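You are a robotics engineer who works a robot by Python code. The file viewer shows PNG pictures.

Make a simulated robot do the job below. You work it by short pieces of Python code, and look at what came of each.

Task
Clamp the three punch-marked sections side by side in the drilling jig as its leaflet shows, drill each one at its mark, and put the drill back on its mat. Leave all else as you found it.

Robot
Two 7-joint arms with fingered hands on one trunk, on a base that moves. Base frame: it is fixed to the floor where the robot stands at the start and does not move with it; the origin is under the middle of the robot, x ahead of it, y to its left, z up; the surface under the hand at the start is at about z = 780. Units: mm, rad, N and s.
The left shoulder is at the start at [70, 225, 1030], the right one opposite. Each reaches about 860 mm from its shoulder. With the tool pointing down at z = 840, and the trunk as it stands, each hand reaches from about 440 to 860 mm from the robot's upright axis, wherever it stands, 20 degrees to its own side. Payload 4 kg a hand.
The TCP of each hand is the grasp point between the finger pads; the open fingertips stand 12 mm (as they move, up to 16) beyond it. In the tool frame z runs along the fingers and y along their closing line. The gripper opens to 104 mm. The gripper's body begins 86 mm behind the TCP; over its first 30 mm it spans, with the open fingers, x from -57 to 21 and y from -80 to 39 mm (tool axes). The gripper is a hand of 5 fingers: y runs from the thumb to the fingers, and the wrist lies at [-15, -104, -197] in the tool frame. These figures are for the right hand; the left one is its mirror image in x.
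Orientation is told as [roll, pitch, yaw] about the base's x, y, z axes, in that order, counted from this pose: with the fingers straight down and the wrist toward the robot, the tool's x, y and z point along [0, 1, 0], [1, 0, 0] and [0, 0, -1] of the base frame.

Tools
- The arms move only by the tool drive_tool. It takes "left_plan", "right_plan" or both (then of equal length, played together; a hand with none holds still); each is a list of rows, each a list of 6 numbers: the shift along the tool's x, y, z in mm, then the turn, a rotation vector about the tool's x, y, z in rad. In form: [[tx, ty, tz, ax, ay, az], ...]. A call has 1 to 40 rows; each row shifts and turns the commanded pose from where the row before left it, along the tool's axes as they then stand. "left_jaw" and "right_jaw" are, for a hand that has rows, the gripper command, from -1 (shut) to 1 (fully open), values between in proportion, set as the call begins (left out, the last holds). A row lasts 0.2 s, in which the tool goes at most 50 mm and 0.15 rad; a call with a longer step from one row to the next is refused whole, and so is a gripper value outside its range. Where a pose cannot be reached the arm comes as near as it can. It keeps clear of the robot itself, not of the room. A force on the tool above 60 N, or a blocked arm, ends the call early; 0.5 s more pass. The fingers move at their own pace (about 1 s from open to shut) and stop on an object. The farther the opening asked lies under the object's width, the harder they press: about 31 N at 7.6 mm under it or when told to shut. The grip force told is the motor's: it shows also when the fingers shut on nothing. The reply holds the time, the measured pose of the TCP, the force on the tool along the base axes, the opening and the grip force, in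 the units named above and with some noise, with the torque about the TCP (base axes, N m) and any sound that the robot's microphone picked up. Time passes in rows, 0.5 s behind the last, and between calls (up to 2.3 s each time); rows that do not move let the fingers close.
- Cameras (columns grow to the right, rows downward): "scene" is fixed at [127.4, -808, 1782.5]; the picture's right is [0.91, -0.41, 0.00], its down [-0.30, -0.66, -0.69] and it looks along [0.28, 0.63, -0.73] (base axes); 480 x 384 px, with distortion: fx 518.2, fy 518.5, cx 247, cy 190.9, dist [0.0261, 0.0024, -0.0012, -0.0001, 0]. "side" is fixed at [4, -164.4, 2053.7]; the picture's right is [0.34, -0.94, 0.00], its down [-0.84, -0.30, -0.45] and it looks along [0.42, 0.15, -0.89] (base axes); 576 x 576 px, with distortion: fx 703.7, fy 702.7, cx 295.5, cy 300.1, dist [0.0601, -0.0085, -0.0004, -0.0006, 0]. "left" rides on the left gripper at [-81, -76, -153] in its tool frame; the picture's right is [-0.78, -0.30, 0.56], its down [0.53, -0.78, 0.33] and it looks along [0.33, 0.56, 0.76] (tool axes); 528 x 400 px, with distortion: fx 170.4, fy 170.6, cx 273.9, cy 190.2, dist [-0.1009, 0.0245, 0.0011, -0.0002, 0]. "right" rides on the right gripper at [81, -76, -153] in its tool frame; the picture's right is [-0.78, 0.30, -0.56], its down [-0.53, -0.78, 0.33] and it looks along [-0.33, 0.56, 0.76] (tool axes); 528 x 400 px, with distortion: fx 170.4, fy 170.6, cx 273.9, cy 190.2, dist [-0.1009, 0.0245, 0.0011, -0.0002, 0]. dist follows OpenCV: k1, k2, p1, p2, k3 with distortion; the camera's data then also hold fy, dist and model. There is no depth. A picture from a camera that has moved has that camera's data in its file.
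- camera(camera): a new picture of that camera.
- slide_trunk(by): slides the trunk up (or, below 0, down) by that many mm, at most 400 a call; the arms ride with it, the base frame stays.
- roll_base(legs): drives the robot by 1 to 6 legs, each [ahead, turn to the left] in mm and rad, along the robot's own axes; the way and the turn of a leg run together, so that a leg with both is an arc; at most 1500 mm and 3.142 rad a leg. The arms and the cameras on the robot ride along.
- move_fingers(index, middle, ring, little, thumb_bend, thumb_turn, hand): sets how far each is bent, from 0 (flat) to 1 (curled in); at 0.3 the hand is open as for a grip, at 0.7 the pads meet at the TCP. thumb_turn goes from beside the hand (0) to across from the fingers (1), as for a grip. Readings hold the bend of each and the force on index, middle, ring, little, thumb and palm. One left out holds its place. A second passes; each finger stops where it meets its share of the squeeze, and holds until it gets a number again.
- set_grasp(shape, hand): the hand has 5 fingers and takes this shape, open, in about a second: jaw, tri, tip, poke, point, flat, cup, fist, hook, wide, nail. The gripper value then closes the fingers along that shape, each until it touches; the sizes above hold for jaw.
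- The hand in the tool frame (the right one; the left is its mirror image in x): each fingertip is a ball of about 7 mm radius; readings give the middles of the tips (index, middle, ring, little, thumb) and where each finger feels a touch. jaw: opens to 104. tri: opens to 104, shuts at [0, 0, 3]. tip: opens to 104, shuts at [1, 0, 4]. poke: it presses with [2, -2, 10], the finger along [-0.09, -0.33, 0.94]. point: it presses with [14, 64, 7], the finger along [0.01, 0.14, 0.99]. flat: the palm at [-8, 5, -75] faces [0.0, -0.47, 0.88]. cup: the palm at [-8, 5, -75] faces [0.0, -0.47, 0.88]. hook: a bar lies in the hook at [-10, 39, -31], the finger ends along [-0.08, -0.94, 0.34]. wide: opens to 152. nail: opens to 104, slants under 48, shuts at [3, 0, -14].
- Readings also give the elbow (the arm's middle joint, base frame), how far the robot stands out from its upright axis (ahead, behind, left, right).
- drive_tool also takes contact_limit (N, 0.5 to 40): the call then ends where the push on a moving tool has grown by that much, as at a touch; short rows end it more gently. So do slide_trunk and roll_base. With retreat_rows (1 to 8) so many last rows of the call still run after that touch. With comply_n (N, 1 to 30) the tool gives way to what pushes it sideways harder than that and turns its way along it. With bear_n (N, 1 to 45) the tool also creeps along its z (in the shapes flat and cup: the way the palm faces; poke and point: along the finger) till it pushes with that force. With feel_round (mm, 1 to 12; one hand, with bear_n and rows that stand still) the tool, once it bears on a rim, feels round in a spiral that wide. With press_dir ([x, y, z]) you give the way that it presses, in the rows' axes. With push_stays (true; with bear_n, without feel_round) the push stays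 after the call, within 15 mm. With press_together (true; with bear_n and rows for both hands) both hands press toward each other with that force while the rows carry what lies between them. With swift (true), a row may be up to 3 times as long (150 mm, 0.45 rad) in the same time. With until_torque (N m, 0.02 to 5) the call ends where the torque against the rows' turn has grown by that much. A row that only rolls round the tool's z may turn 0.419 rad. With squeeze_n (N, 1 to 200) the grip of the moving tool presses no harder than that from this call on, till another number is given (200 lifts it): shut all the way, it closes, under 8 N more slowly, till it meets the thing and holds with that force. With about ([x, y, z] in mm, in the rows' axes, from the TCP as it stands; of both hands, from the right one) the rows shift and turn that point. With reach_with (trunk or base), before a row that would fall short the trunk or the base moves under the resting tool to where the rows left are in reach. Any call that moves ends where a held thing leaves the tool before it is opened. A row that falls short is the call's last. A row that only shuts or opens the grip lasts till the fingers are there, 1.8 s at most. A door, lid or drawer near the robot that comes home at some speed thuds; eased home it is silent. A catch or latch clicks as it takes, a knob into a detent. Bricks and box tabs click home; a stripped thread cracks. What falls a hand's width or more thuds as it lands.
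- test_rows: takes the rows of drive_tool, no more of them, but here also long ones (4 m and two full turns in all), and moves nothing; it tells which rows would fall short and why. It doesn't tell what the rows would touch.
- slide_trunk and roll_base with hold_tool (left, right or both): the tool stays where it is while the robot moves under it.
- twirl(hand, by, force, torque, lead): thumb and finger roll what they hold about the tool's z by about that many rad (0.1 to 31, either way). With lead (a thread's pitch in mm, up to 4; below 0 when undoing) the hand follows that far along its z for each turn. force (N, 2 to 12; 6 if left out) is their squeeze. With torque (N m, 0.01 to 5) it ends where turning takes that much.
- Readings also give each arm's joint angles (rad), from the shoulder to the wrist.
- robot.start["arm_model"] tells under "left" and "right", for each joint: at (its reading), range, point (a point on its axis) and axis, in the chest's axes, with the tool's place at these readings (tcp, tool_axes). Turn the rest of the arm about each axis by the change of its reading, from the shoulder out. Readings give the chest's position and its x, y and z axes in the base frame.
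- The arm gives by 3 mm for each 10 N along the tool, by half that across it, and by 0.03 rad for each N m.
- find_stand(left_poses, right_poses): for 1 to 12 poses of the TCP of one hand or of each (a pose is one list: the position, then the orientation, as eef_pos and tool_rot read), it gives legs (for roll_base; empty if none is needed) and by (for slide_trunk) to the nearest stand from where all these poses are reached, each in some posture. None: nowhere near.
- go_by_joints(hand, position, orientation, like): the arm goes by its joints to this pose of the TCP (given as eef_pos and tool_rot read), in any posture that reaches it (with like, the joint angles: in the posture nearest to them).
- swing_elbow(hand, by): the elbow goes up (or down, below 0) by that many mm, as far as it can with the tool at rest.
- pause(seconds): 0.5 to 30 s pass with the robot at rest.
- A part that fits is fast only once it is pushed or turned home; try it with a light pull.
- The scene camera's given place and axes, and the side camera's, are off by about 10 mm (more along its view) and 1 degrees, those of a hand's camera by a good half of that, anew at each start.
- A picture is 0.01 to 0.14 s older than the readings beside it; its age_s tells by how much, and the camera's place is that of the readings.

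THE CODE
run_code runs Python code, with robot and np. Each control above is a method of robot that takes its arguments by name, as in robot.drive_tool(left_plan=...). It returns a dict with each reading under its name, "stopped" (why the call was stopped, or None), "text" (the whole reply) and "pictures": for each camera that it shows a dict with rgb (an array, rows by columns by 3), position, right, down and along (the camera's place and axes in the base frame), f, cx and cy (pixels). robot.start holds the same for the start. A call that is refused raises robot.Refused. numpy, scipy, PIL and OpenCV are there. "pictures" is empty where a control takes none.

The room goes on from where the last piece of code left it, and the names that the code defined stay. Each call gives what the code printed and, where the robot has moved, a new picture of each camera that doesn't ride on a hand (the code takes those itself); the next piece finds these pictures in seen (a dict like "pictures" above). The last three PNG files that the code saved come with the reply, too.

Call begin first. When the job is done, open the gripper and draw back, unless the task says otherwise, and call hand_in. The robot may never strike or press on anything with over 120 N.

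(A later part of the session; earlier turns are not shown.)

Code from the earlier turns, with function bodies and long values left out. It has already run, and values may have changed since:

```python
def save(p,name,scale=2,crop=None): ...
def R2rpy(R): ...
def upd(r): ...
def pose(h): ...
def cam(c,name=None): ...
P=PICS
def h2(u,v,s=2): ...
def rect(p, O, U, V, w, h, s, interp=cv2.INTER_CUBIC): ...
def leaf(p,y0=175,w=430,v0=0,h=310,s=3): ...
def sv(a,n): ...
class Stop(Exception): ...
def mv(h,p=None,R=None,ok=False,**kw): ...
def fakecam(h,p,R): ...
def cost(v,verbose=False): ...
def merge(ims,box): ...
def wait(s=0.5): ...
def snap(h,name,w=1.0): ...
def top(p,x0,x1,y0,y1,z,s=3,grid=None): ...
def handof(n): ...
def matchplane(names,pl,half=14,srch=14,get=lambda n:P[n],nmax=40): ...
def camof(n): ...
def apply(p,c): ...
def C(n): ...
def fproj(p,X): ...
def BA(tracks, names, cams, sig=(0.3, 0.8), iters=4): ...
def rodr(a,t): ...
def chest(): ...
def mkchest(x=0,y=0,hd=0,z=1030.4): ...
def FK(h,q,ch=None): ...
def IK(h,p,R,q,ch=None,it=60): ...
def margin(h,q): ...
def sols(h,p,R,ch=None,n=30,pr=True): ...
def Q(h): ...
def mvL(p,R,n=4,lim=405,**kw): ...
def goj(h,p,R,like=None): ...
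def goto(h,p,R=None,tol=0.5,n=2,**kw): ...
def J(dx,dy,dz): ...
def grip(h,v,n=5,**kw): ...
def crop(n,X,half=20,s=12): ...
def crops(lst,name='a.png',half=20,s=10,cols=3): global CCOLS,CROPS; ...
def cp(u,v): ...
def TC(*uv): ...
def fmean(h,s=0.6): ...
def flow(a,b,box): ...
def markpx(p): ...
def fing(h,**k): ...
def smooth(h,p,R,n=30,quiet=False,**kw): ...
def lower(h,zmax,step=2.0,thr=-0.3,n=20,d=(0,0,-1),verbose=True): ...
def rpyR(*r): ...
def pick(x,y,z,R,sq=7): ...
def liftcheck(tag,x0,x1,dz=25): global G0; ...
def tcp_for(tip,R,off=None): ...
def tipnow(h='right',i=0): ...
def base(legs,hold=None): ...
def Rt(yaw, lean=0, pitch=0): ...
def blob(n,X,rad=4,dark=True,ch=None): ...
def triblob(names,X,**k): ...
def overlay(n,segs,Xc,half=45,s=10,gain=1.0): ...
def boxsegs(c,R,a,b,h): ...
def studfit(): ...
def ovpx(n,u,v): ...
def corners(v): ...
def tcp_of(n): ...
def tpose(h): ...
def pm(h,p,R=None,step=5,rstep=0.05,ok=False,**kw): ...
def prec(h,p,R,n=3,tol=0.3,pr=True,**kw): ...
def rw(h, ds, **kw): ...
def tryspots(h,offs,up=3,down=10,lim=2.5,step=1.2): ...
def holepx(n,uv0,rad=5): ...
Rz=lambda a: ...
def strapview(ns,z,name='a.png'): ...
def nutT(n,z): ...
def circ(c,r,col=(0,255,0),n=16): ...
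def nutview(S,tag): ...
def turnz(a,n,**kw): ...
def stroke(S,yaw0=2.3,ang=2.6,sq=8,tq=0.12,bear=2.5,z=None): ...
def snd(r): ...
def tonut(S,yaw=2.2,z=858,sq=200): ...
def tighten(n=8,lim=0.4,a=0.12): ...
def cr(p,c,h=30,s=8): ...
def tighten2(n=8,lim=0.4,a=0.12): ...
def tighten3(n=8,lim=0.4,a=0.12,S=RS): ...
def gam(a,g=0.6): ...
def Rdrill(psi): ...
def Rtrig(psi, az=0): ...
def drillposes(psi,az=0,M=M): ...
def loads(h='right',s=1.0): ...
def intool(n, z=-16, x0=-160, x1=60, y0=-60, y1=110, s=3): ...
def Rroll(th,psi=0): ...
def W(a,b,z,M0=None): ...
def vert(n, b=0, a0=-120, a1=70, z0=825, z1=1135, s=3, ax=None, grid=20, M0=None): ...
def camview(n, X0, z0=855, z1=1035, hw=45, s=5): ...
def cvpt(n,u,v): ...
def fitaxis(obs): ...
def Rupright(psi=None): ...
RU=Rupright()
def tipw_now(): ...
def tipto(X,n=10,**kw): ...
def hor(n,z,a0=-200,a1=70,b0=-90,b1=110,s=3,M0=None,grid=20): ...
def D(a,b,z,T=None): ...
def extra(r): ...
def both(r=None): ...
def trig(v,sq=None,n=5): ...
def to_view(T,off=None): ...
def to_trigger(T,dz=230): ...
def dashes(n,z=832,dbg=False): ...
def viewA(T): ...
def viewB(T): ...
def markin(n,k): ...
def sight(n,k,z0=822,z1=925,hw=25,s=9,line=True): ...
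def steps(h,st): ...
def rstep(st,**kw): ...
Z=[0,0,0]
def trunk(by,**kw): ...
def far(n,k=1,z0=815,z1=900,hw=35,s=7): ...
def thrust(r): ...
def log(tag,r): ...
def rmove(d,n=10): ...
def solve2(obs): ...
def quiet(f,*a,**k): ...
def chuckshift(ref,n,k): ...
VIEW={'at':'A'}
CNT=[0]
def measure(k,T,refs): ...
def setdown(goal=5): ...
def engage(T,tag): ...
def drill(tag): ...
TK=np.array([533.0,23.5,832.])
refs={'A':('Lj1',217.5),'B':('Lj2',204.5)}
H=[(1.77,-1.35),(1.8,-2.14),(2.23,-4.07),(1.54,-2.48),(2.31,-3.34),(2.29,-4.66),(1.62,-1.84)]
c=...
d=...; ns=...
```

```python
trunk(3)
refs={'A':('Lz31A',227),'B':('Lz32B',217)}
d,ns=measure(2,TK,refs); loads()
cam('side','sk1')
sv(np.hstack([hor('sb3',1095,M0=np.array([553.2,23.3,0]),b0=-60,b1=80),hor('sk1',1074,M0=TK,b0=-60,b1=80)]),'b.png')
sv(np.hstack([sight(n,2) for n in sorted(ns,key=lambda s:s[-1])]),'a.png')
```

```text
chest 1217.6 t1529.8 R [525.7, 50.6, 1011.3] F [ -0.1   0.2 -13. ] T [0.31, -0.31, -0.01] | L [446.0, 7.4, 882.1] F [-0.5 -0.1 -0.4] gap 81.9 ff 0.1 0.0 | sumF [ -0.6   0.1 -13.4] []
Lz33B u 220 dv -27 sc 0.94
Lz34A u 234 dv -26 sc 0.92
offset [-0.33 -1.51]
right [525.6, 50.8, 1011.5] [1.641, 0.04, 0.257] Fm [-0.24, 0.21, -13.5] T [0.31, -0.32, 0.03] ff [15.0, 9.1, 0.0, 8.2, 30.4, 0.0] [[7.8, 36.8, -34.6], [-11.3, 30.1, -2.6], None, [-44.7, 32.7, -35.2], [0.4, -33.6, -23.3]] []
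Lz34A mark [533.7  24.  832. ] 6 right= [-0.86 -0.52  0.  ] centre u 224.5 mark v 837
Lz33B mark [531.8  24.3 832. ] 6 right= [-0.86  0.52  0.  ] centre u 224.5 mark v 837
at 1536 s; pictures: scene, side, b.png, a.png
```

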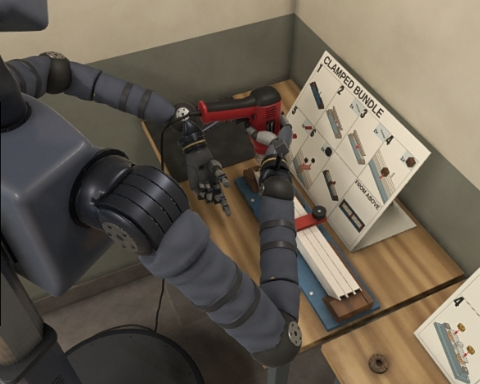

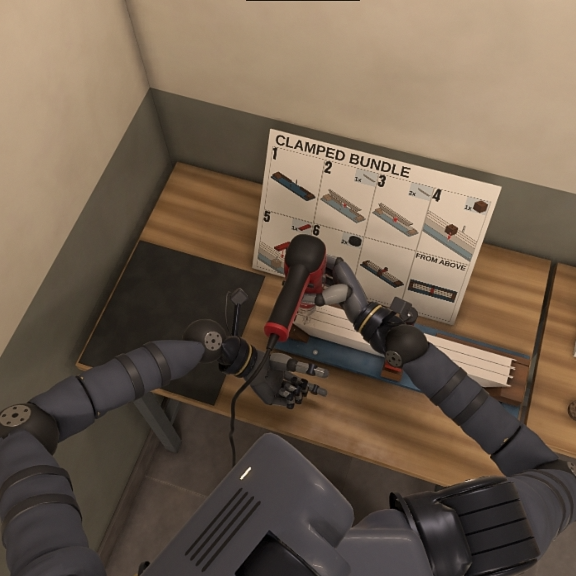

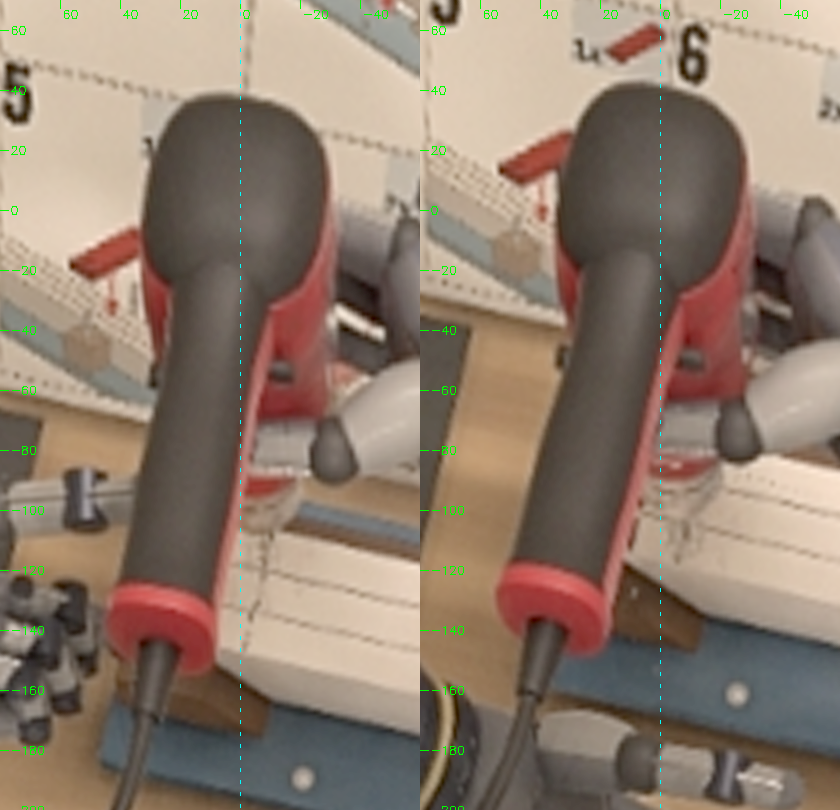

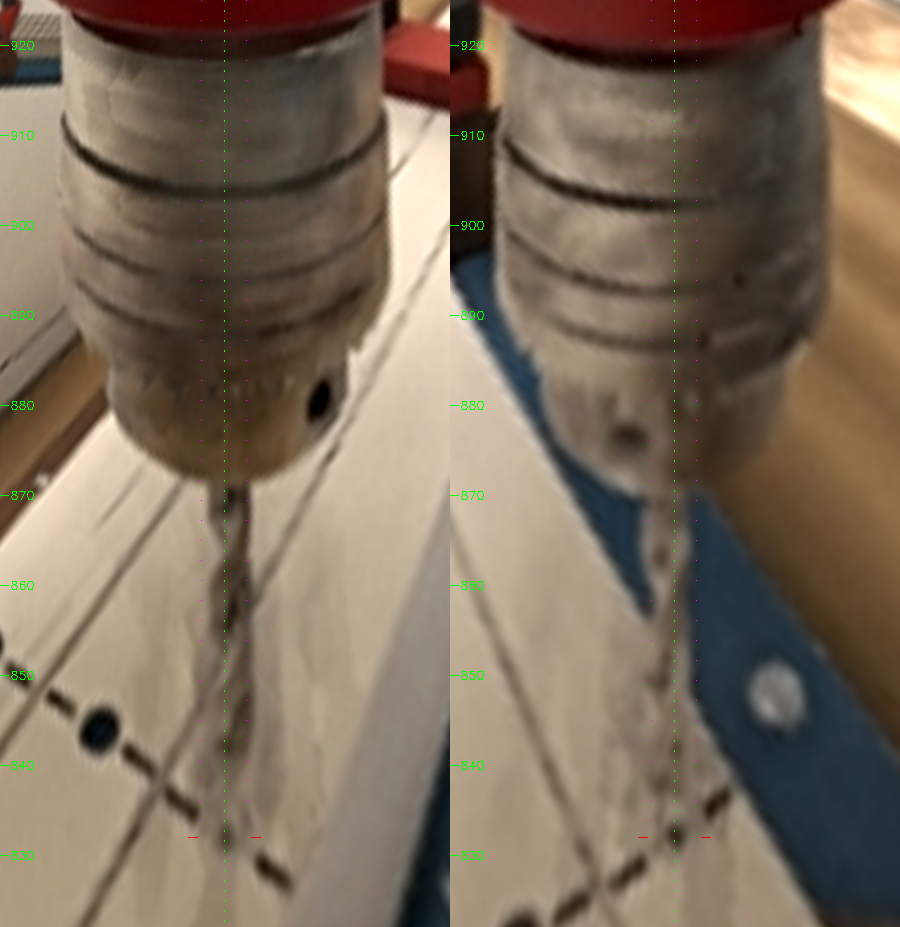

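```python
for it in range(7):
    st=-0.6*d; print('step',st.round(2))
    quiet(rmove,[st[0],st[1],0],n=4); print(Q('right'))
    d,ns=measure(2,TK,refs)
    if np.linalg.norm(d)<0.7: break
if np.linalg.norm(d)<0.7:
    setdown(); d,ns=measure(2,TK,refs)
sv(np.hstack([sight(n,2) for n in sorted(ns,key=lambda s:s[-1])]),'a.png'); loads()
```

```text
step [0.2 0.9]
[ 0.105  0.672 -0.401  1.946  0.974 -0.124  1.34 ]
Lz35A u 229 dv -22 sc 0.90
Lz36B u 218 dv -28 sc 0.86
offset [ 0.12 -1.18]
step [-0.07  0.71]
[ 0.108  0.668 -0.405  1.941  0.972 -0.122  1.339]
Lz37B u 224 dv -9 sc 0.89
Lz38A u 218 dv -15 sc 0.83
offset [0.45 0.63]
step [-0.27 -0.38]
[ 0.105  0.665 -0.391  1.95   0.969 -0.138  1.342]
Lz39A u 222 dv -22 sc 0.84
Lz40B u 216 dv -19 sc 0.91
offset [ 0.72 -0.63]
step [-0.43  0.38]
[ 0.106  0.661 -0.393  1.948  0.967 -0.14   1.34 ]
Lz41B u 219 dv -13 sc 0.90
Lz42A u 218 dv -15 sc 0.82
offset [0.78 0.11]
step [-0.47 -0.06]
[ 0.106  0.663 -0.394  1.946  0.969 -0.134  1.34 ]
Lz43A u 220 dv -16 sc 0.81
Lz44B u 223 dv -27 sc 0.87
offset [0.39 0.31]
thrust -0.0 [525.3, 53.5, 1009.9] [0.13, 0.13, -13.32]
thrust -0.4 [526.4, 52.6, 1009.2] [-0.01, 0.49, -13.68]
thrust 0.2 [525.4, 51.8, 1008.1] [-0.1, -0.45, -13.09]
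thrust 2.8 [525.0, 52.1, 1007.8] [0.38, 0.38, -10.48]
thrust 7.5 [524.9, 52.4, 1007.9] [0.25, -0.03, -5.77]
Lz45B u 223 dv -5 sc 0.88
Lz46A u 236 dv 1 sc 0.83
offset [-0.66 -1.38]
Lz46A mark [533.8  24.  832. ] 6 right= [-0.86 -0.51  0.  ] centre u 224.5 mark v 837
Lz45B mark [531.1  23.8 832. ] 6 right= [-0.85  0.53  0.  ] centre u 224.5 mark v 837
right [524.8, 52.5, 1007.8] [1.635, 0.04, 0.258] Fm [0.02, 0.31, -5.56] T [0.12, -0.35, -0.01] ff [16.1, 10.1, 0.7, 7.1, 30.3, 0.0] [[7.6, 37.3, -34.4], [-11.1, 30.3, -3.6], [-26.2, 31.2, -5.5], [-44.9, 32.3, -36.7], [0.5, -34.6, -23.5]] []
at 1586 s; pictures: scene, side, a.png
```

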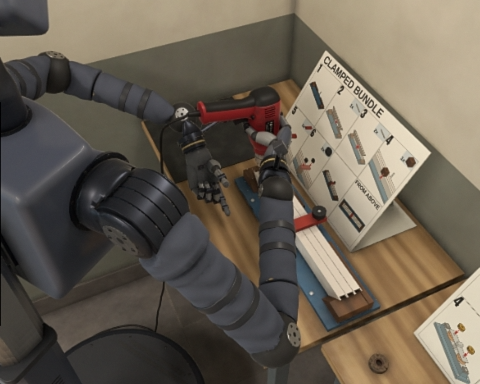

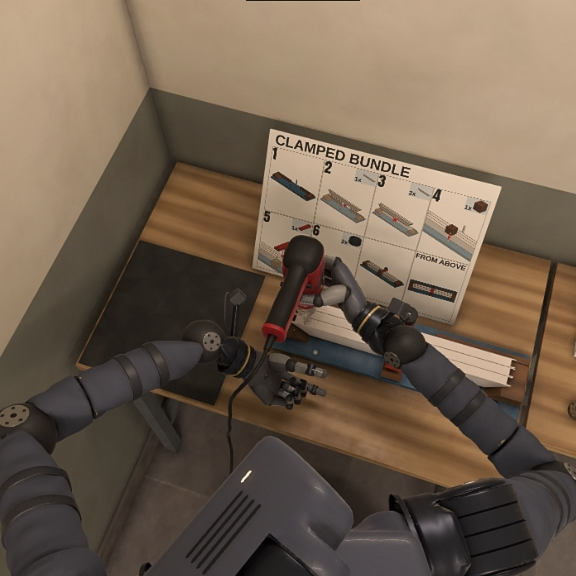

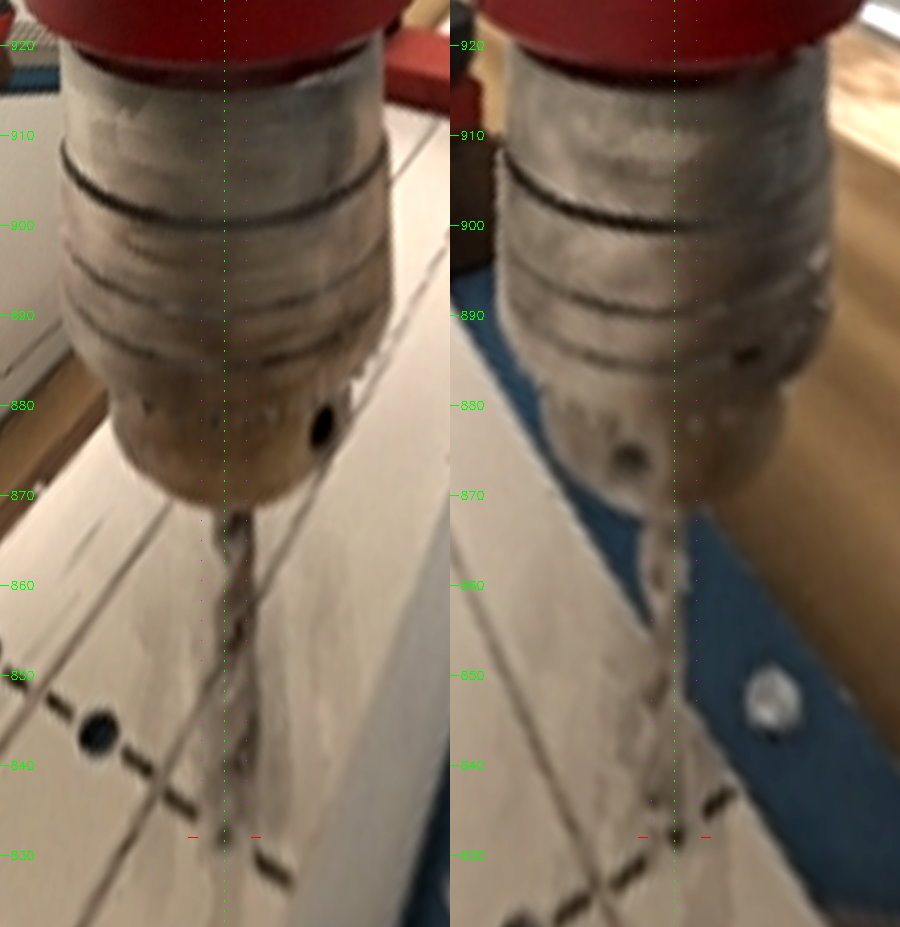

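```python
def hop(dx,dy,up=4,down=3):
    st=[[0,0,up/2]]*2+[Z]+[[dx/2,dy/2,0]]*2+[Z]*2+[[0,0,-down/4]]*4+[Z]*4
    return rstep(st)
def look2(k,T):
    out={}
    for v in ([VIEW['at']]+[x for x in 'AB' if x!=VIEW['at']]):
        if v!=VIEW['at']: quiet(viewA if v=='A' else viewB,T); VIEW['at']=v
        CNT[0]+=1; n='Lz%d%s'%(CNT[0],v); snap('left',n,0.8); out[v]=n
    both()
    sv(np.hstack([sight(out['A'],k),sight(out['B'],k),np.vstack([np.zeros((277,500,3),np.uint8),gam(top(C(out['A']),510,575,0,50,832,10,grid=5),0.9)])]),'a.png'); return out
hop(0.3,1.9,up=4.5,down=3.7)
o=look2(2,TK)
```

```text
t1589.8 R [525.2, 53.4, 1008.0] F [ 0.29  0.59 -7.92] T [0.22, -0.43, 0.01] | L [405.8, -46.8, 879.4] F [-0.18 -0.12  0.  ] gap 81.9 ff 0.0 0.0 | sumF [ 0.1  0.5 -7.9] []
t1595.3 R [525.1, 53.3, 1007.9] F [ 0.03  0.45 -6.92] T [0.22, -0.36, 0.01] | L [446.3, 8.2, 878.6] F [-0.01  0.08 -0.41] gap 81.9 ff 0.1 0.1 | sumF [ 0.   0.5 -7.3] []
Lz47A mark [533.8  23.9 832. ] 5 right= [-0.86 -0.51  0.  ] centre u 224.5 mark v 837
Lz48B mark [531.3  23.7 832. ] 6 right= [-0.84  0.54  0.  ] centre u 224.5 mark v 837
at 1595 s; pictures: scene, side, a.png
```

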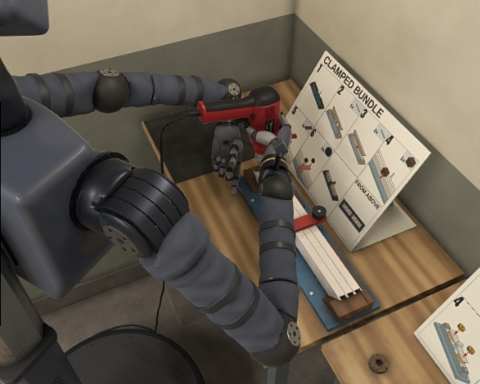

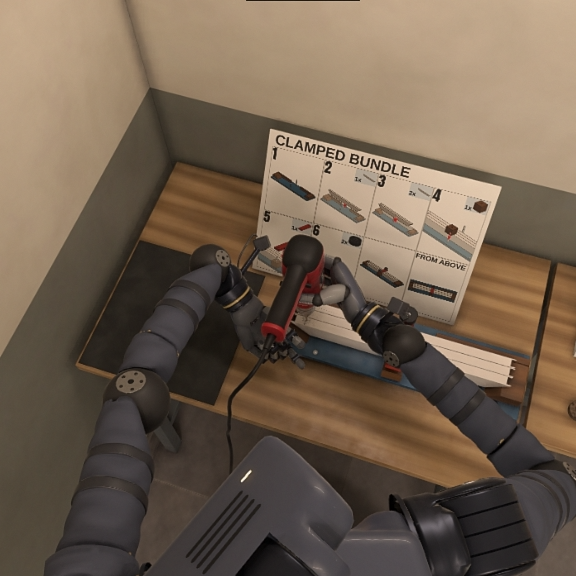

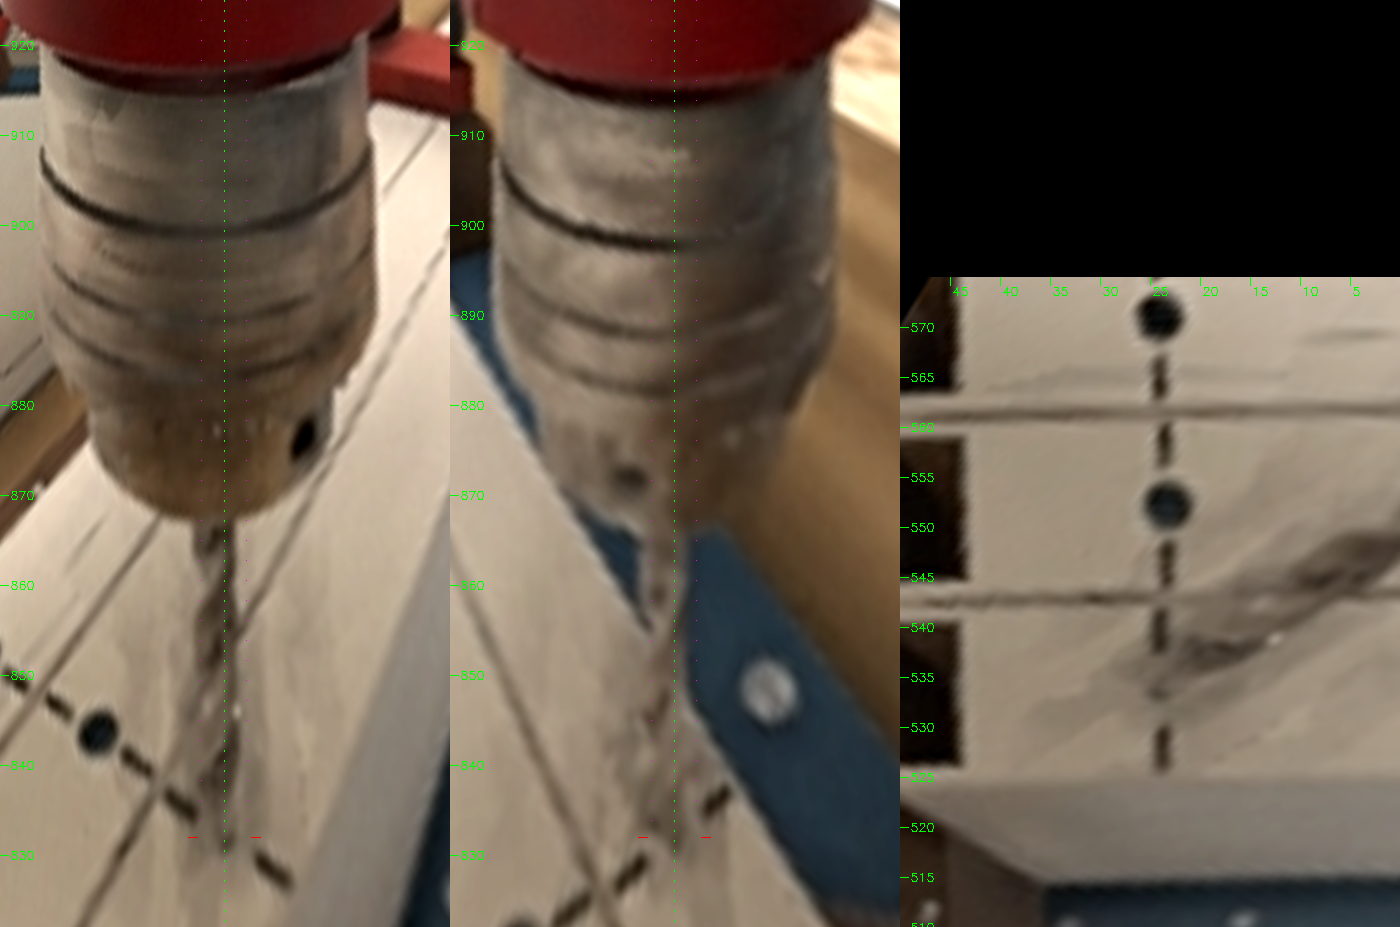

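```python
hop(-1.1,0.2,up=4.0,down=4.0)
o=look2(2,TK)
```

```text
t1598.8 R [523.6, 53.7, 1008.3] F [ 0.45  0.38 -8.06] T [0.18, -0.37, -0.03] | L [446.4, 8.2, 878.4] F [-0.14 -0.05 -0.21] gap 81.9 ff 0.1 0.0 | sumF [ 0.3  0.3 -8.3] []
t1604.0 R [523.5, 53.8, 1008.2] F [ 0.04  0.29 -6.78] T [0.2, -0.39, -0.01] | L [406.6, -47.8, 879.4] F [-0.02  0.13  0.03] gap 81.9 ff 0.0 0.0 | sumF [ 0.   0.4 -6.8] []
Lz50A mark [535.3  25.  832. ] 6 right= [-0.85 -0.52  0.  ] centre u 224.5 mark v 837
Lz49B mark [531.4  23.7 832. ] 6 right= [-0.84  0.54  0.  ] centre u 224.5 mark v 837
at 1604 s; pictures: scene, side, a.png
```

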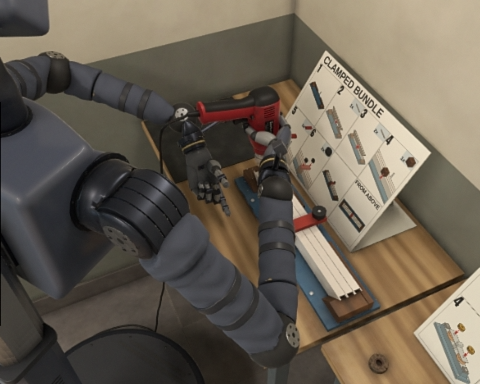

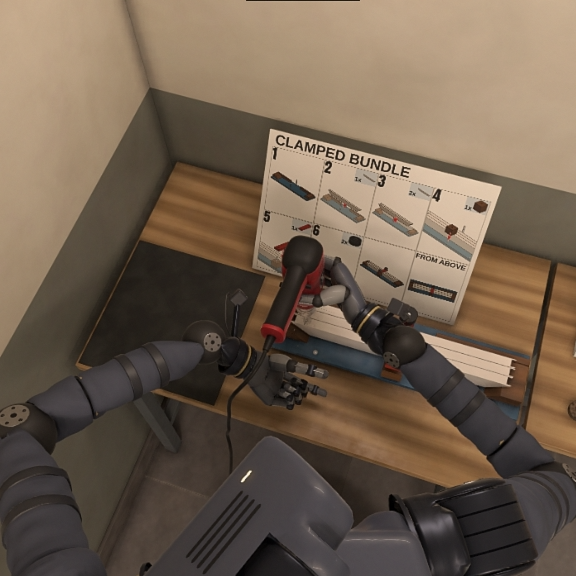

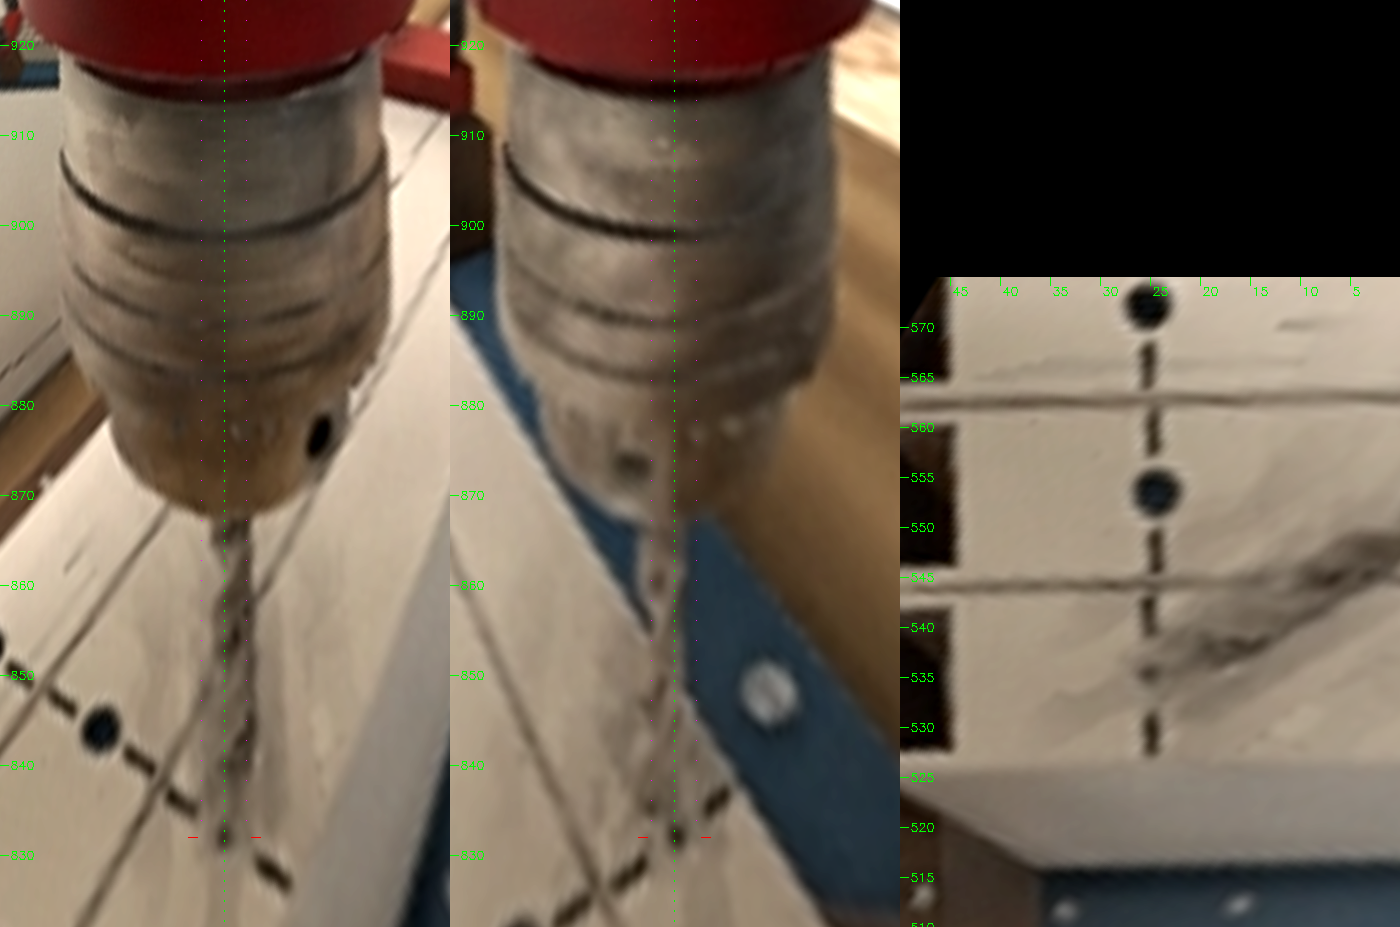

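```python
def hop2(dx,dy,rx=0,ry=0,up=4,down=4):
    R=pose('right')[1]; rv=R.T@np.array([rx,ry,0])/2
    rows=steps('right',[[0,0,up/2]]*2+[Z])+[list(s[:3])+[float(x) for x in rv] for s in steps('right',[[dx/2,dy/2,0]]*2)]+steps('right',[Z]*3+[[0,0,-down/4]]*4+[Z]*4)
    r=upd(robot.drive_tool(right_plan=rows)); both(r)
hop2(0,-1.0,rx=0.022,up=4.5,down=4.0)
o=look2(2,TK)
```

```text
t1607.7 R [525.2, 52.9, 1010.0] F [ 0.37  0.28 -9.82] T [0.22, -0.43, 0.04] | L [406.9, -47.8, 879.3] F [-0.17  0.05  0.13] gap 81.9 ff 0.1 0.0 | sumF [ 0.2  0.3 -9.7] []
t1612.8 R [525.2, 52.8, 1009.9] F [ 0.42  0.39 -9.25] T [0.22, -0.38, 0.0] | L [448.0, 7.6, 882.4] F [-0.17  0.    0.12] gap 81.9 ff 0.0 0.1 | sumF [ 0.2  0.4 -9.1] []
Lz51A mark [535.3  25.  832. ] 5 right= [-0.85 -0.52  0.  ] centre u 224.5 mark v 837
Lz52B mark [532.4  24.6 832. ] 6 right= [-0.85  0.53  0.  ] centre u 224.5 mark v 837
at 1613 s; pictures: scene, side, a.png
```

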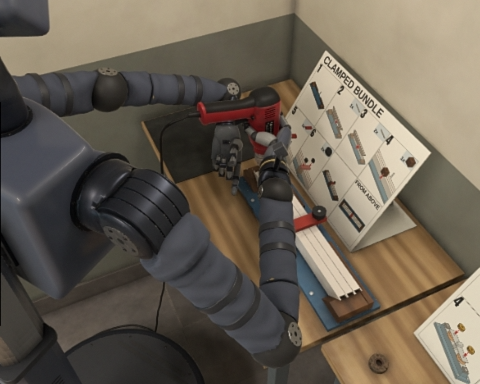

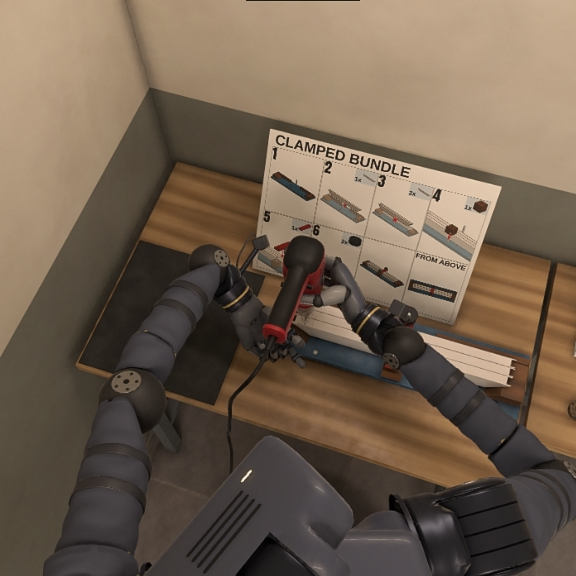

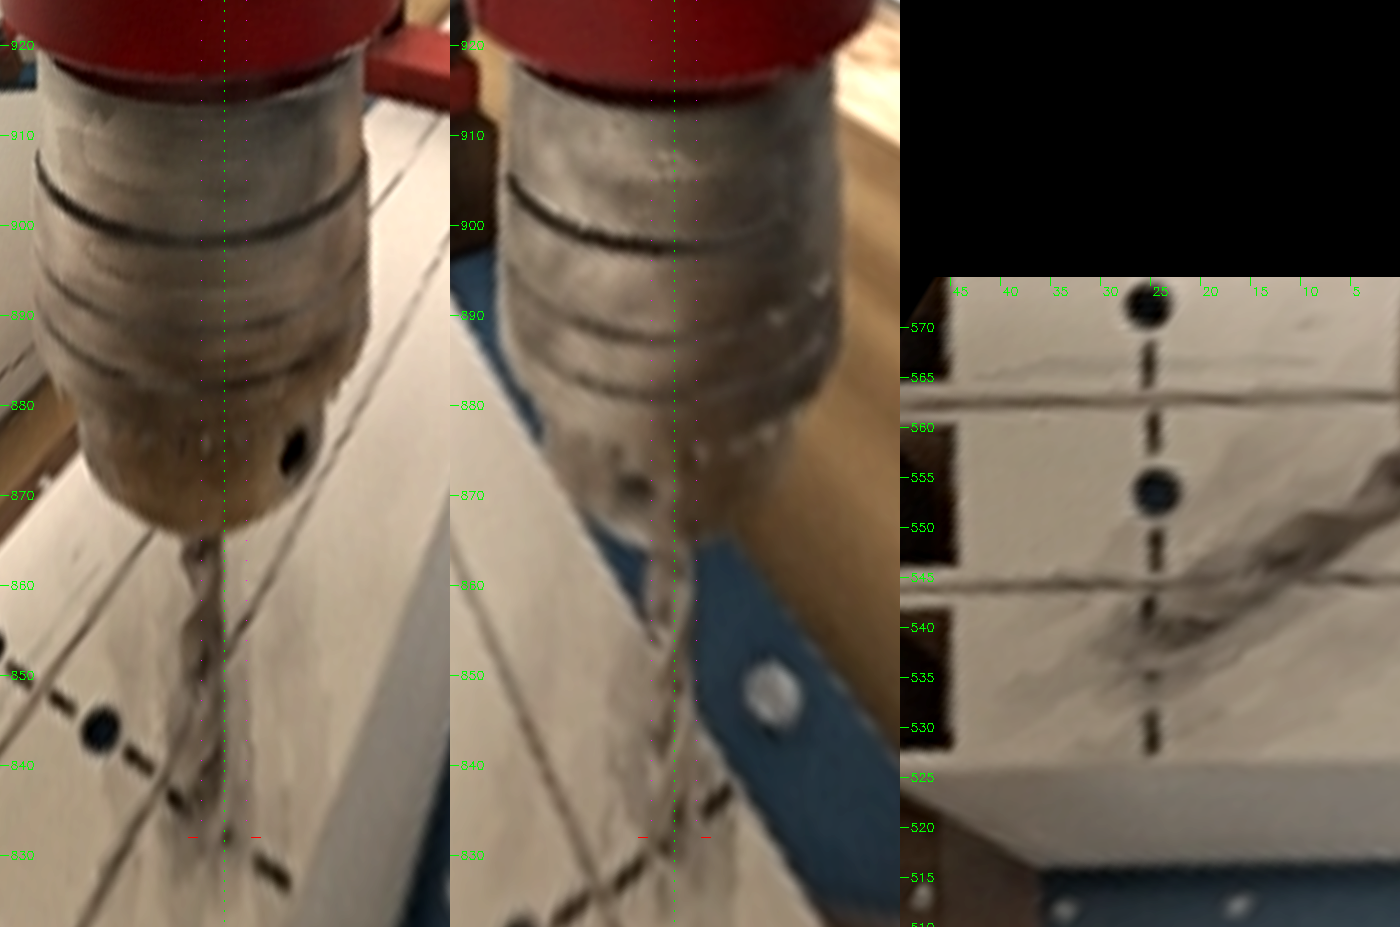

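```python
hop2(-1.2,-1.3,up=3.5,down=3.7)
o=look2(2,TK)
```

```text
t1616.1 R [523.6, 50.7, 1008.3] F [ 0.06  0.09 -9.1 ] T [0.18, -0.32, -0.01] | L [447.8, 7.6, 882.4] F [-0.08  0.22 -0.17] gap 81.9 ff 0.0 0.1 | sumF [-0.   0.3 -9.3] []
t1621.2 R [523.3, 50.8, 1008.5] F [-0.27  0.23 -6.79] T [0.14, -0.3, -0.05] | L [405.6, -47.3, 880.6] F [-0.14 -0.09 -0.43] gap 81.9 ff 0.0 0.0 | sumF [-0.4  0.1 -7.2] []
Lz54A mark [534.8  24.9 832. ] 6 right= [-0.85 -0.52  0.  ] centre u 224.5 mark v 837
Lz53B mark [532.   24.6 832. ] 6 right= [-0.85  0.53  0.  ] centre u 224.5 mark v 837
at 1621 s; pictures: scene, side, a.png
```

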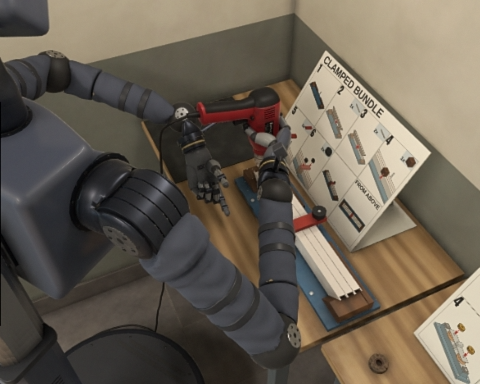

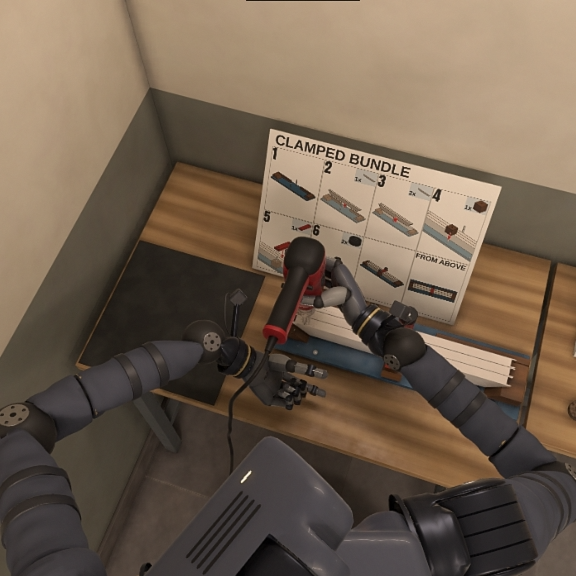

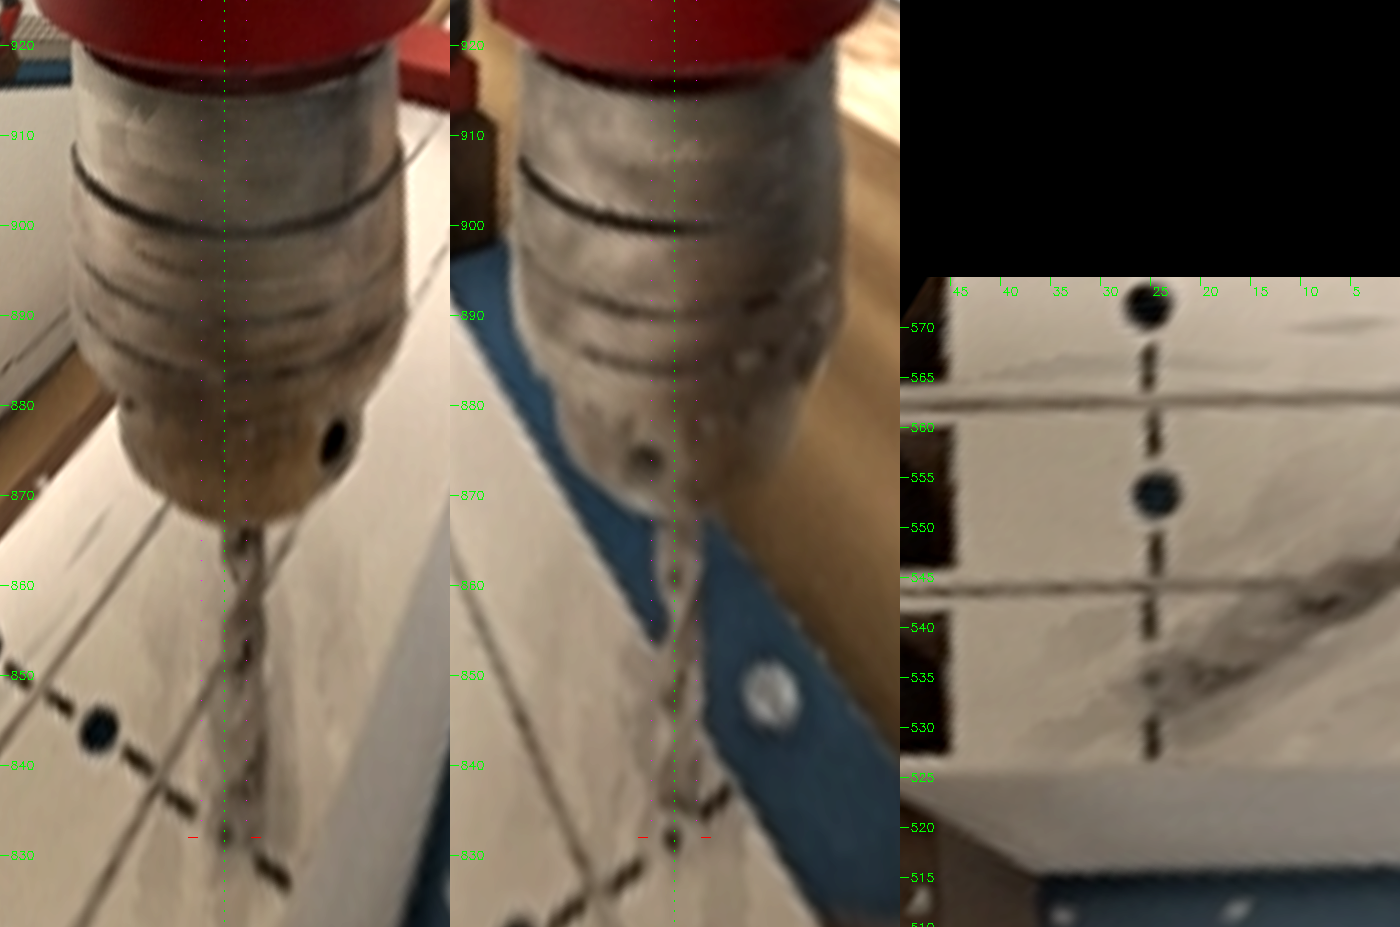

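```python
hop2(0.6,0.6,up=3.5,down=3.2)
o=look2(2,TK)
```

```text
t1624.8 R [523.1, 51.2, 1008.6] F [ 0.05  0.4  -9.36] T [0.23, -0.31, -0.02] | L [405.8, -47.2, 880.5] F [ 0.33 -0.04  0.14] gap 81.9 ff 0.0 0.0 | sumF [ 0.4  0.4 -9.2] []
t1630.3 R [522.3, 52.1, 1008.1] F [-0.39  0.74 -6.85] T [0.27, -0.35, 0.02] | L [445.1, 9.7, 877.7] F [ 0.    0.07 -0.08] gap 81.9 ff 0.1 0.0 | sumF [-0.4  0.8 -6.9] []
Lz55A mark [534.7  24.9 832. ] 6 right= [-0.85 -0.52  0.  ] centre u 224.5 mark v 837
Lz56B mark [530.5  24.6 832. ] 5 right= [-0.86  0.51  0.  ] centre u 224.5 mark v 837
at 1630 s; pictures: scene, side, a.png
```

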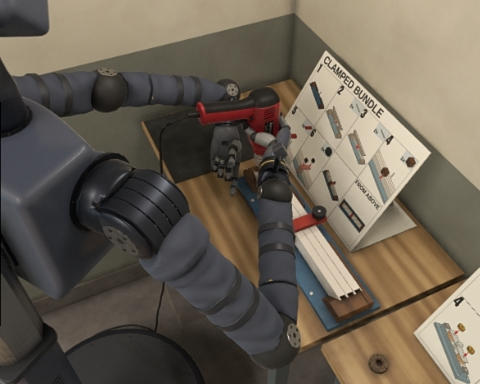

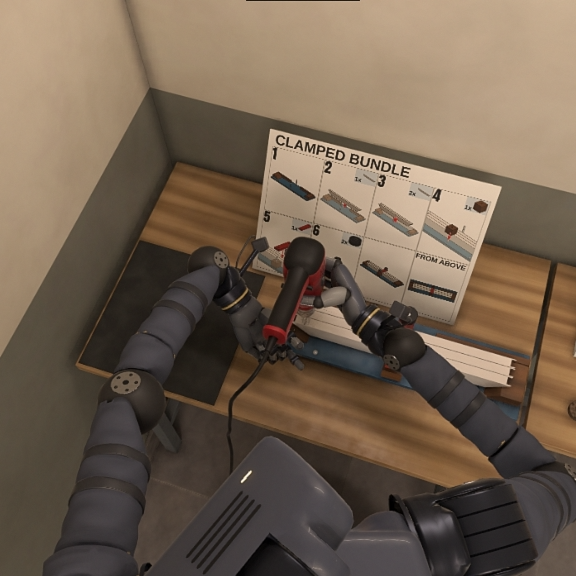

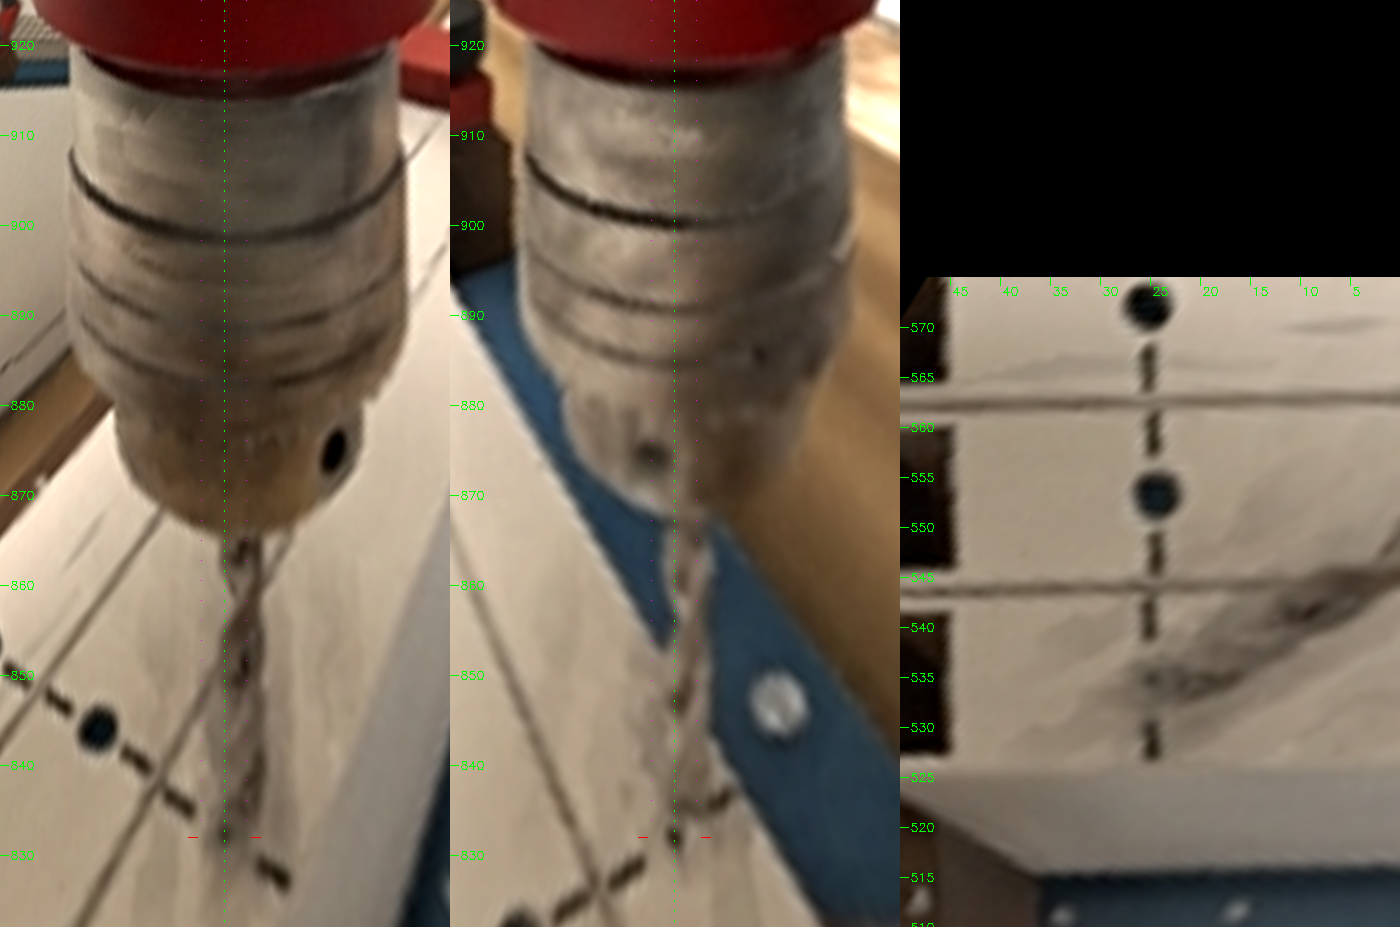

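```python
hop2(1.1,-0.1,up=3.0,down=2.8)
o=look2(2,TK)
```

```text
t1634.0 R [524.9, 51.8, 1009.0] F [ 0.36  0.3  -8.44] T [0.19, -0.55, 0.04] | L [445.4, 9.6, 877.5] F [0.1  0.1  0.14] gap 81.9 ff 0.0 0.1 | sumF [ 0.5  0.4 -8.3] []
t1639.1 R [524.9, 51.6, 1009.0] F [ 0.22  0.13 -9.39] T [0.2, -0.42, 0.0] | L [405.3, -47.4, 881.9] F [ 0.09  0.03 -0.02] gap 81.9 ff 0.0 0.0 | sumF [ 0.3  0.2 -9.4] []
Lz58A mark [534.4  23.  832. ] 6 right= [-0.85 -0.53  0.  ] centre u 224.5 mark v 837
Lz57B mark [530.4  24.6 832. ] 6 right= [-0.86  0.51  0.  ] centre u 224.5 mark v 837
at 1639 s; pictures: scene, side, a.png
```

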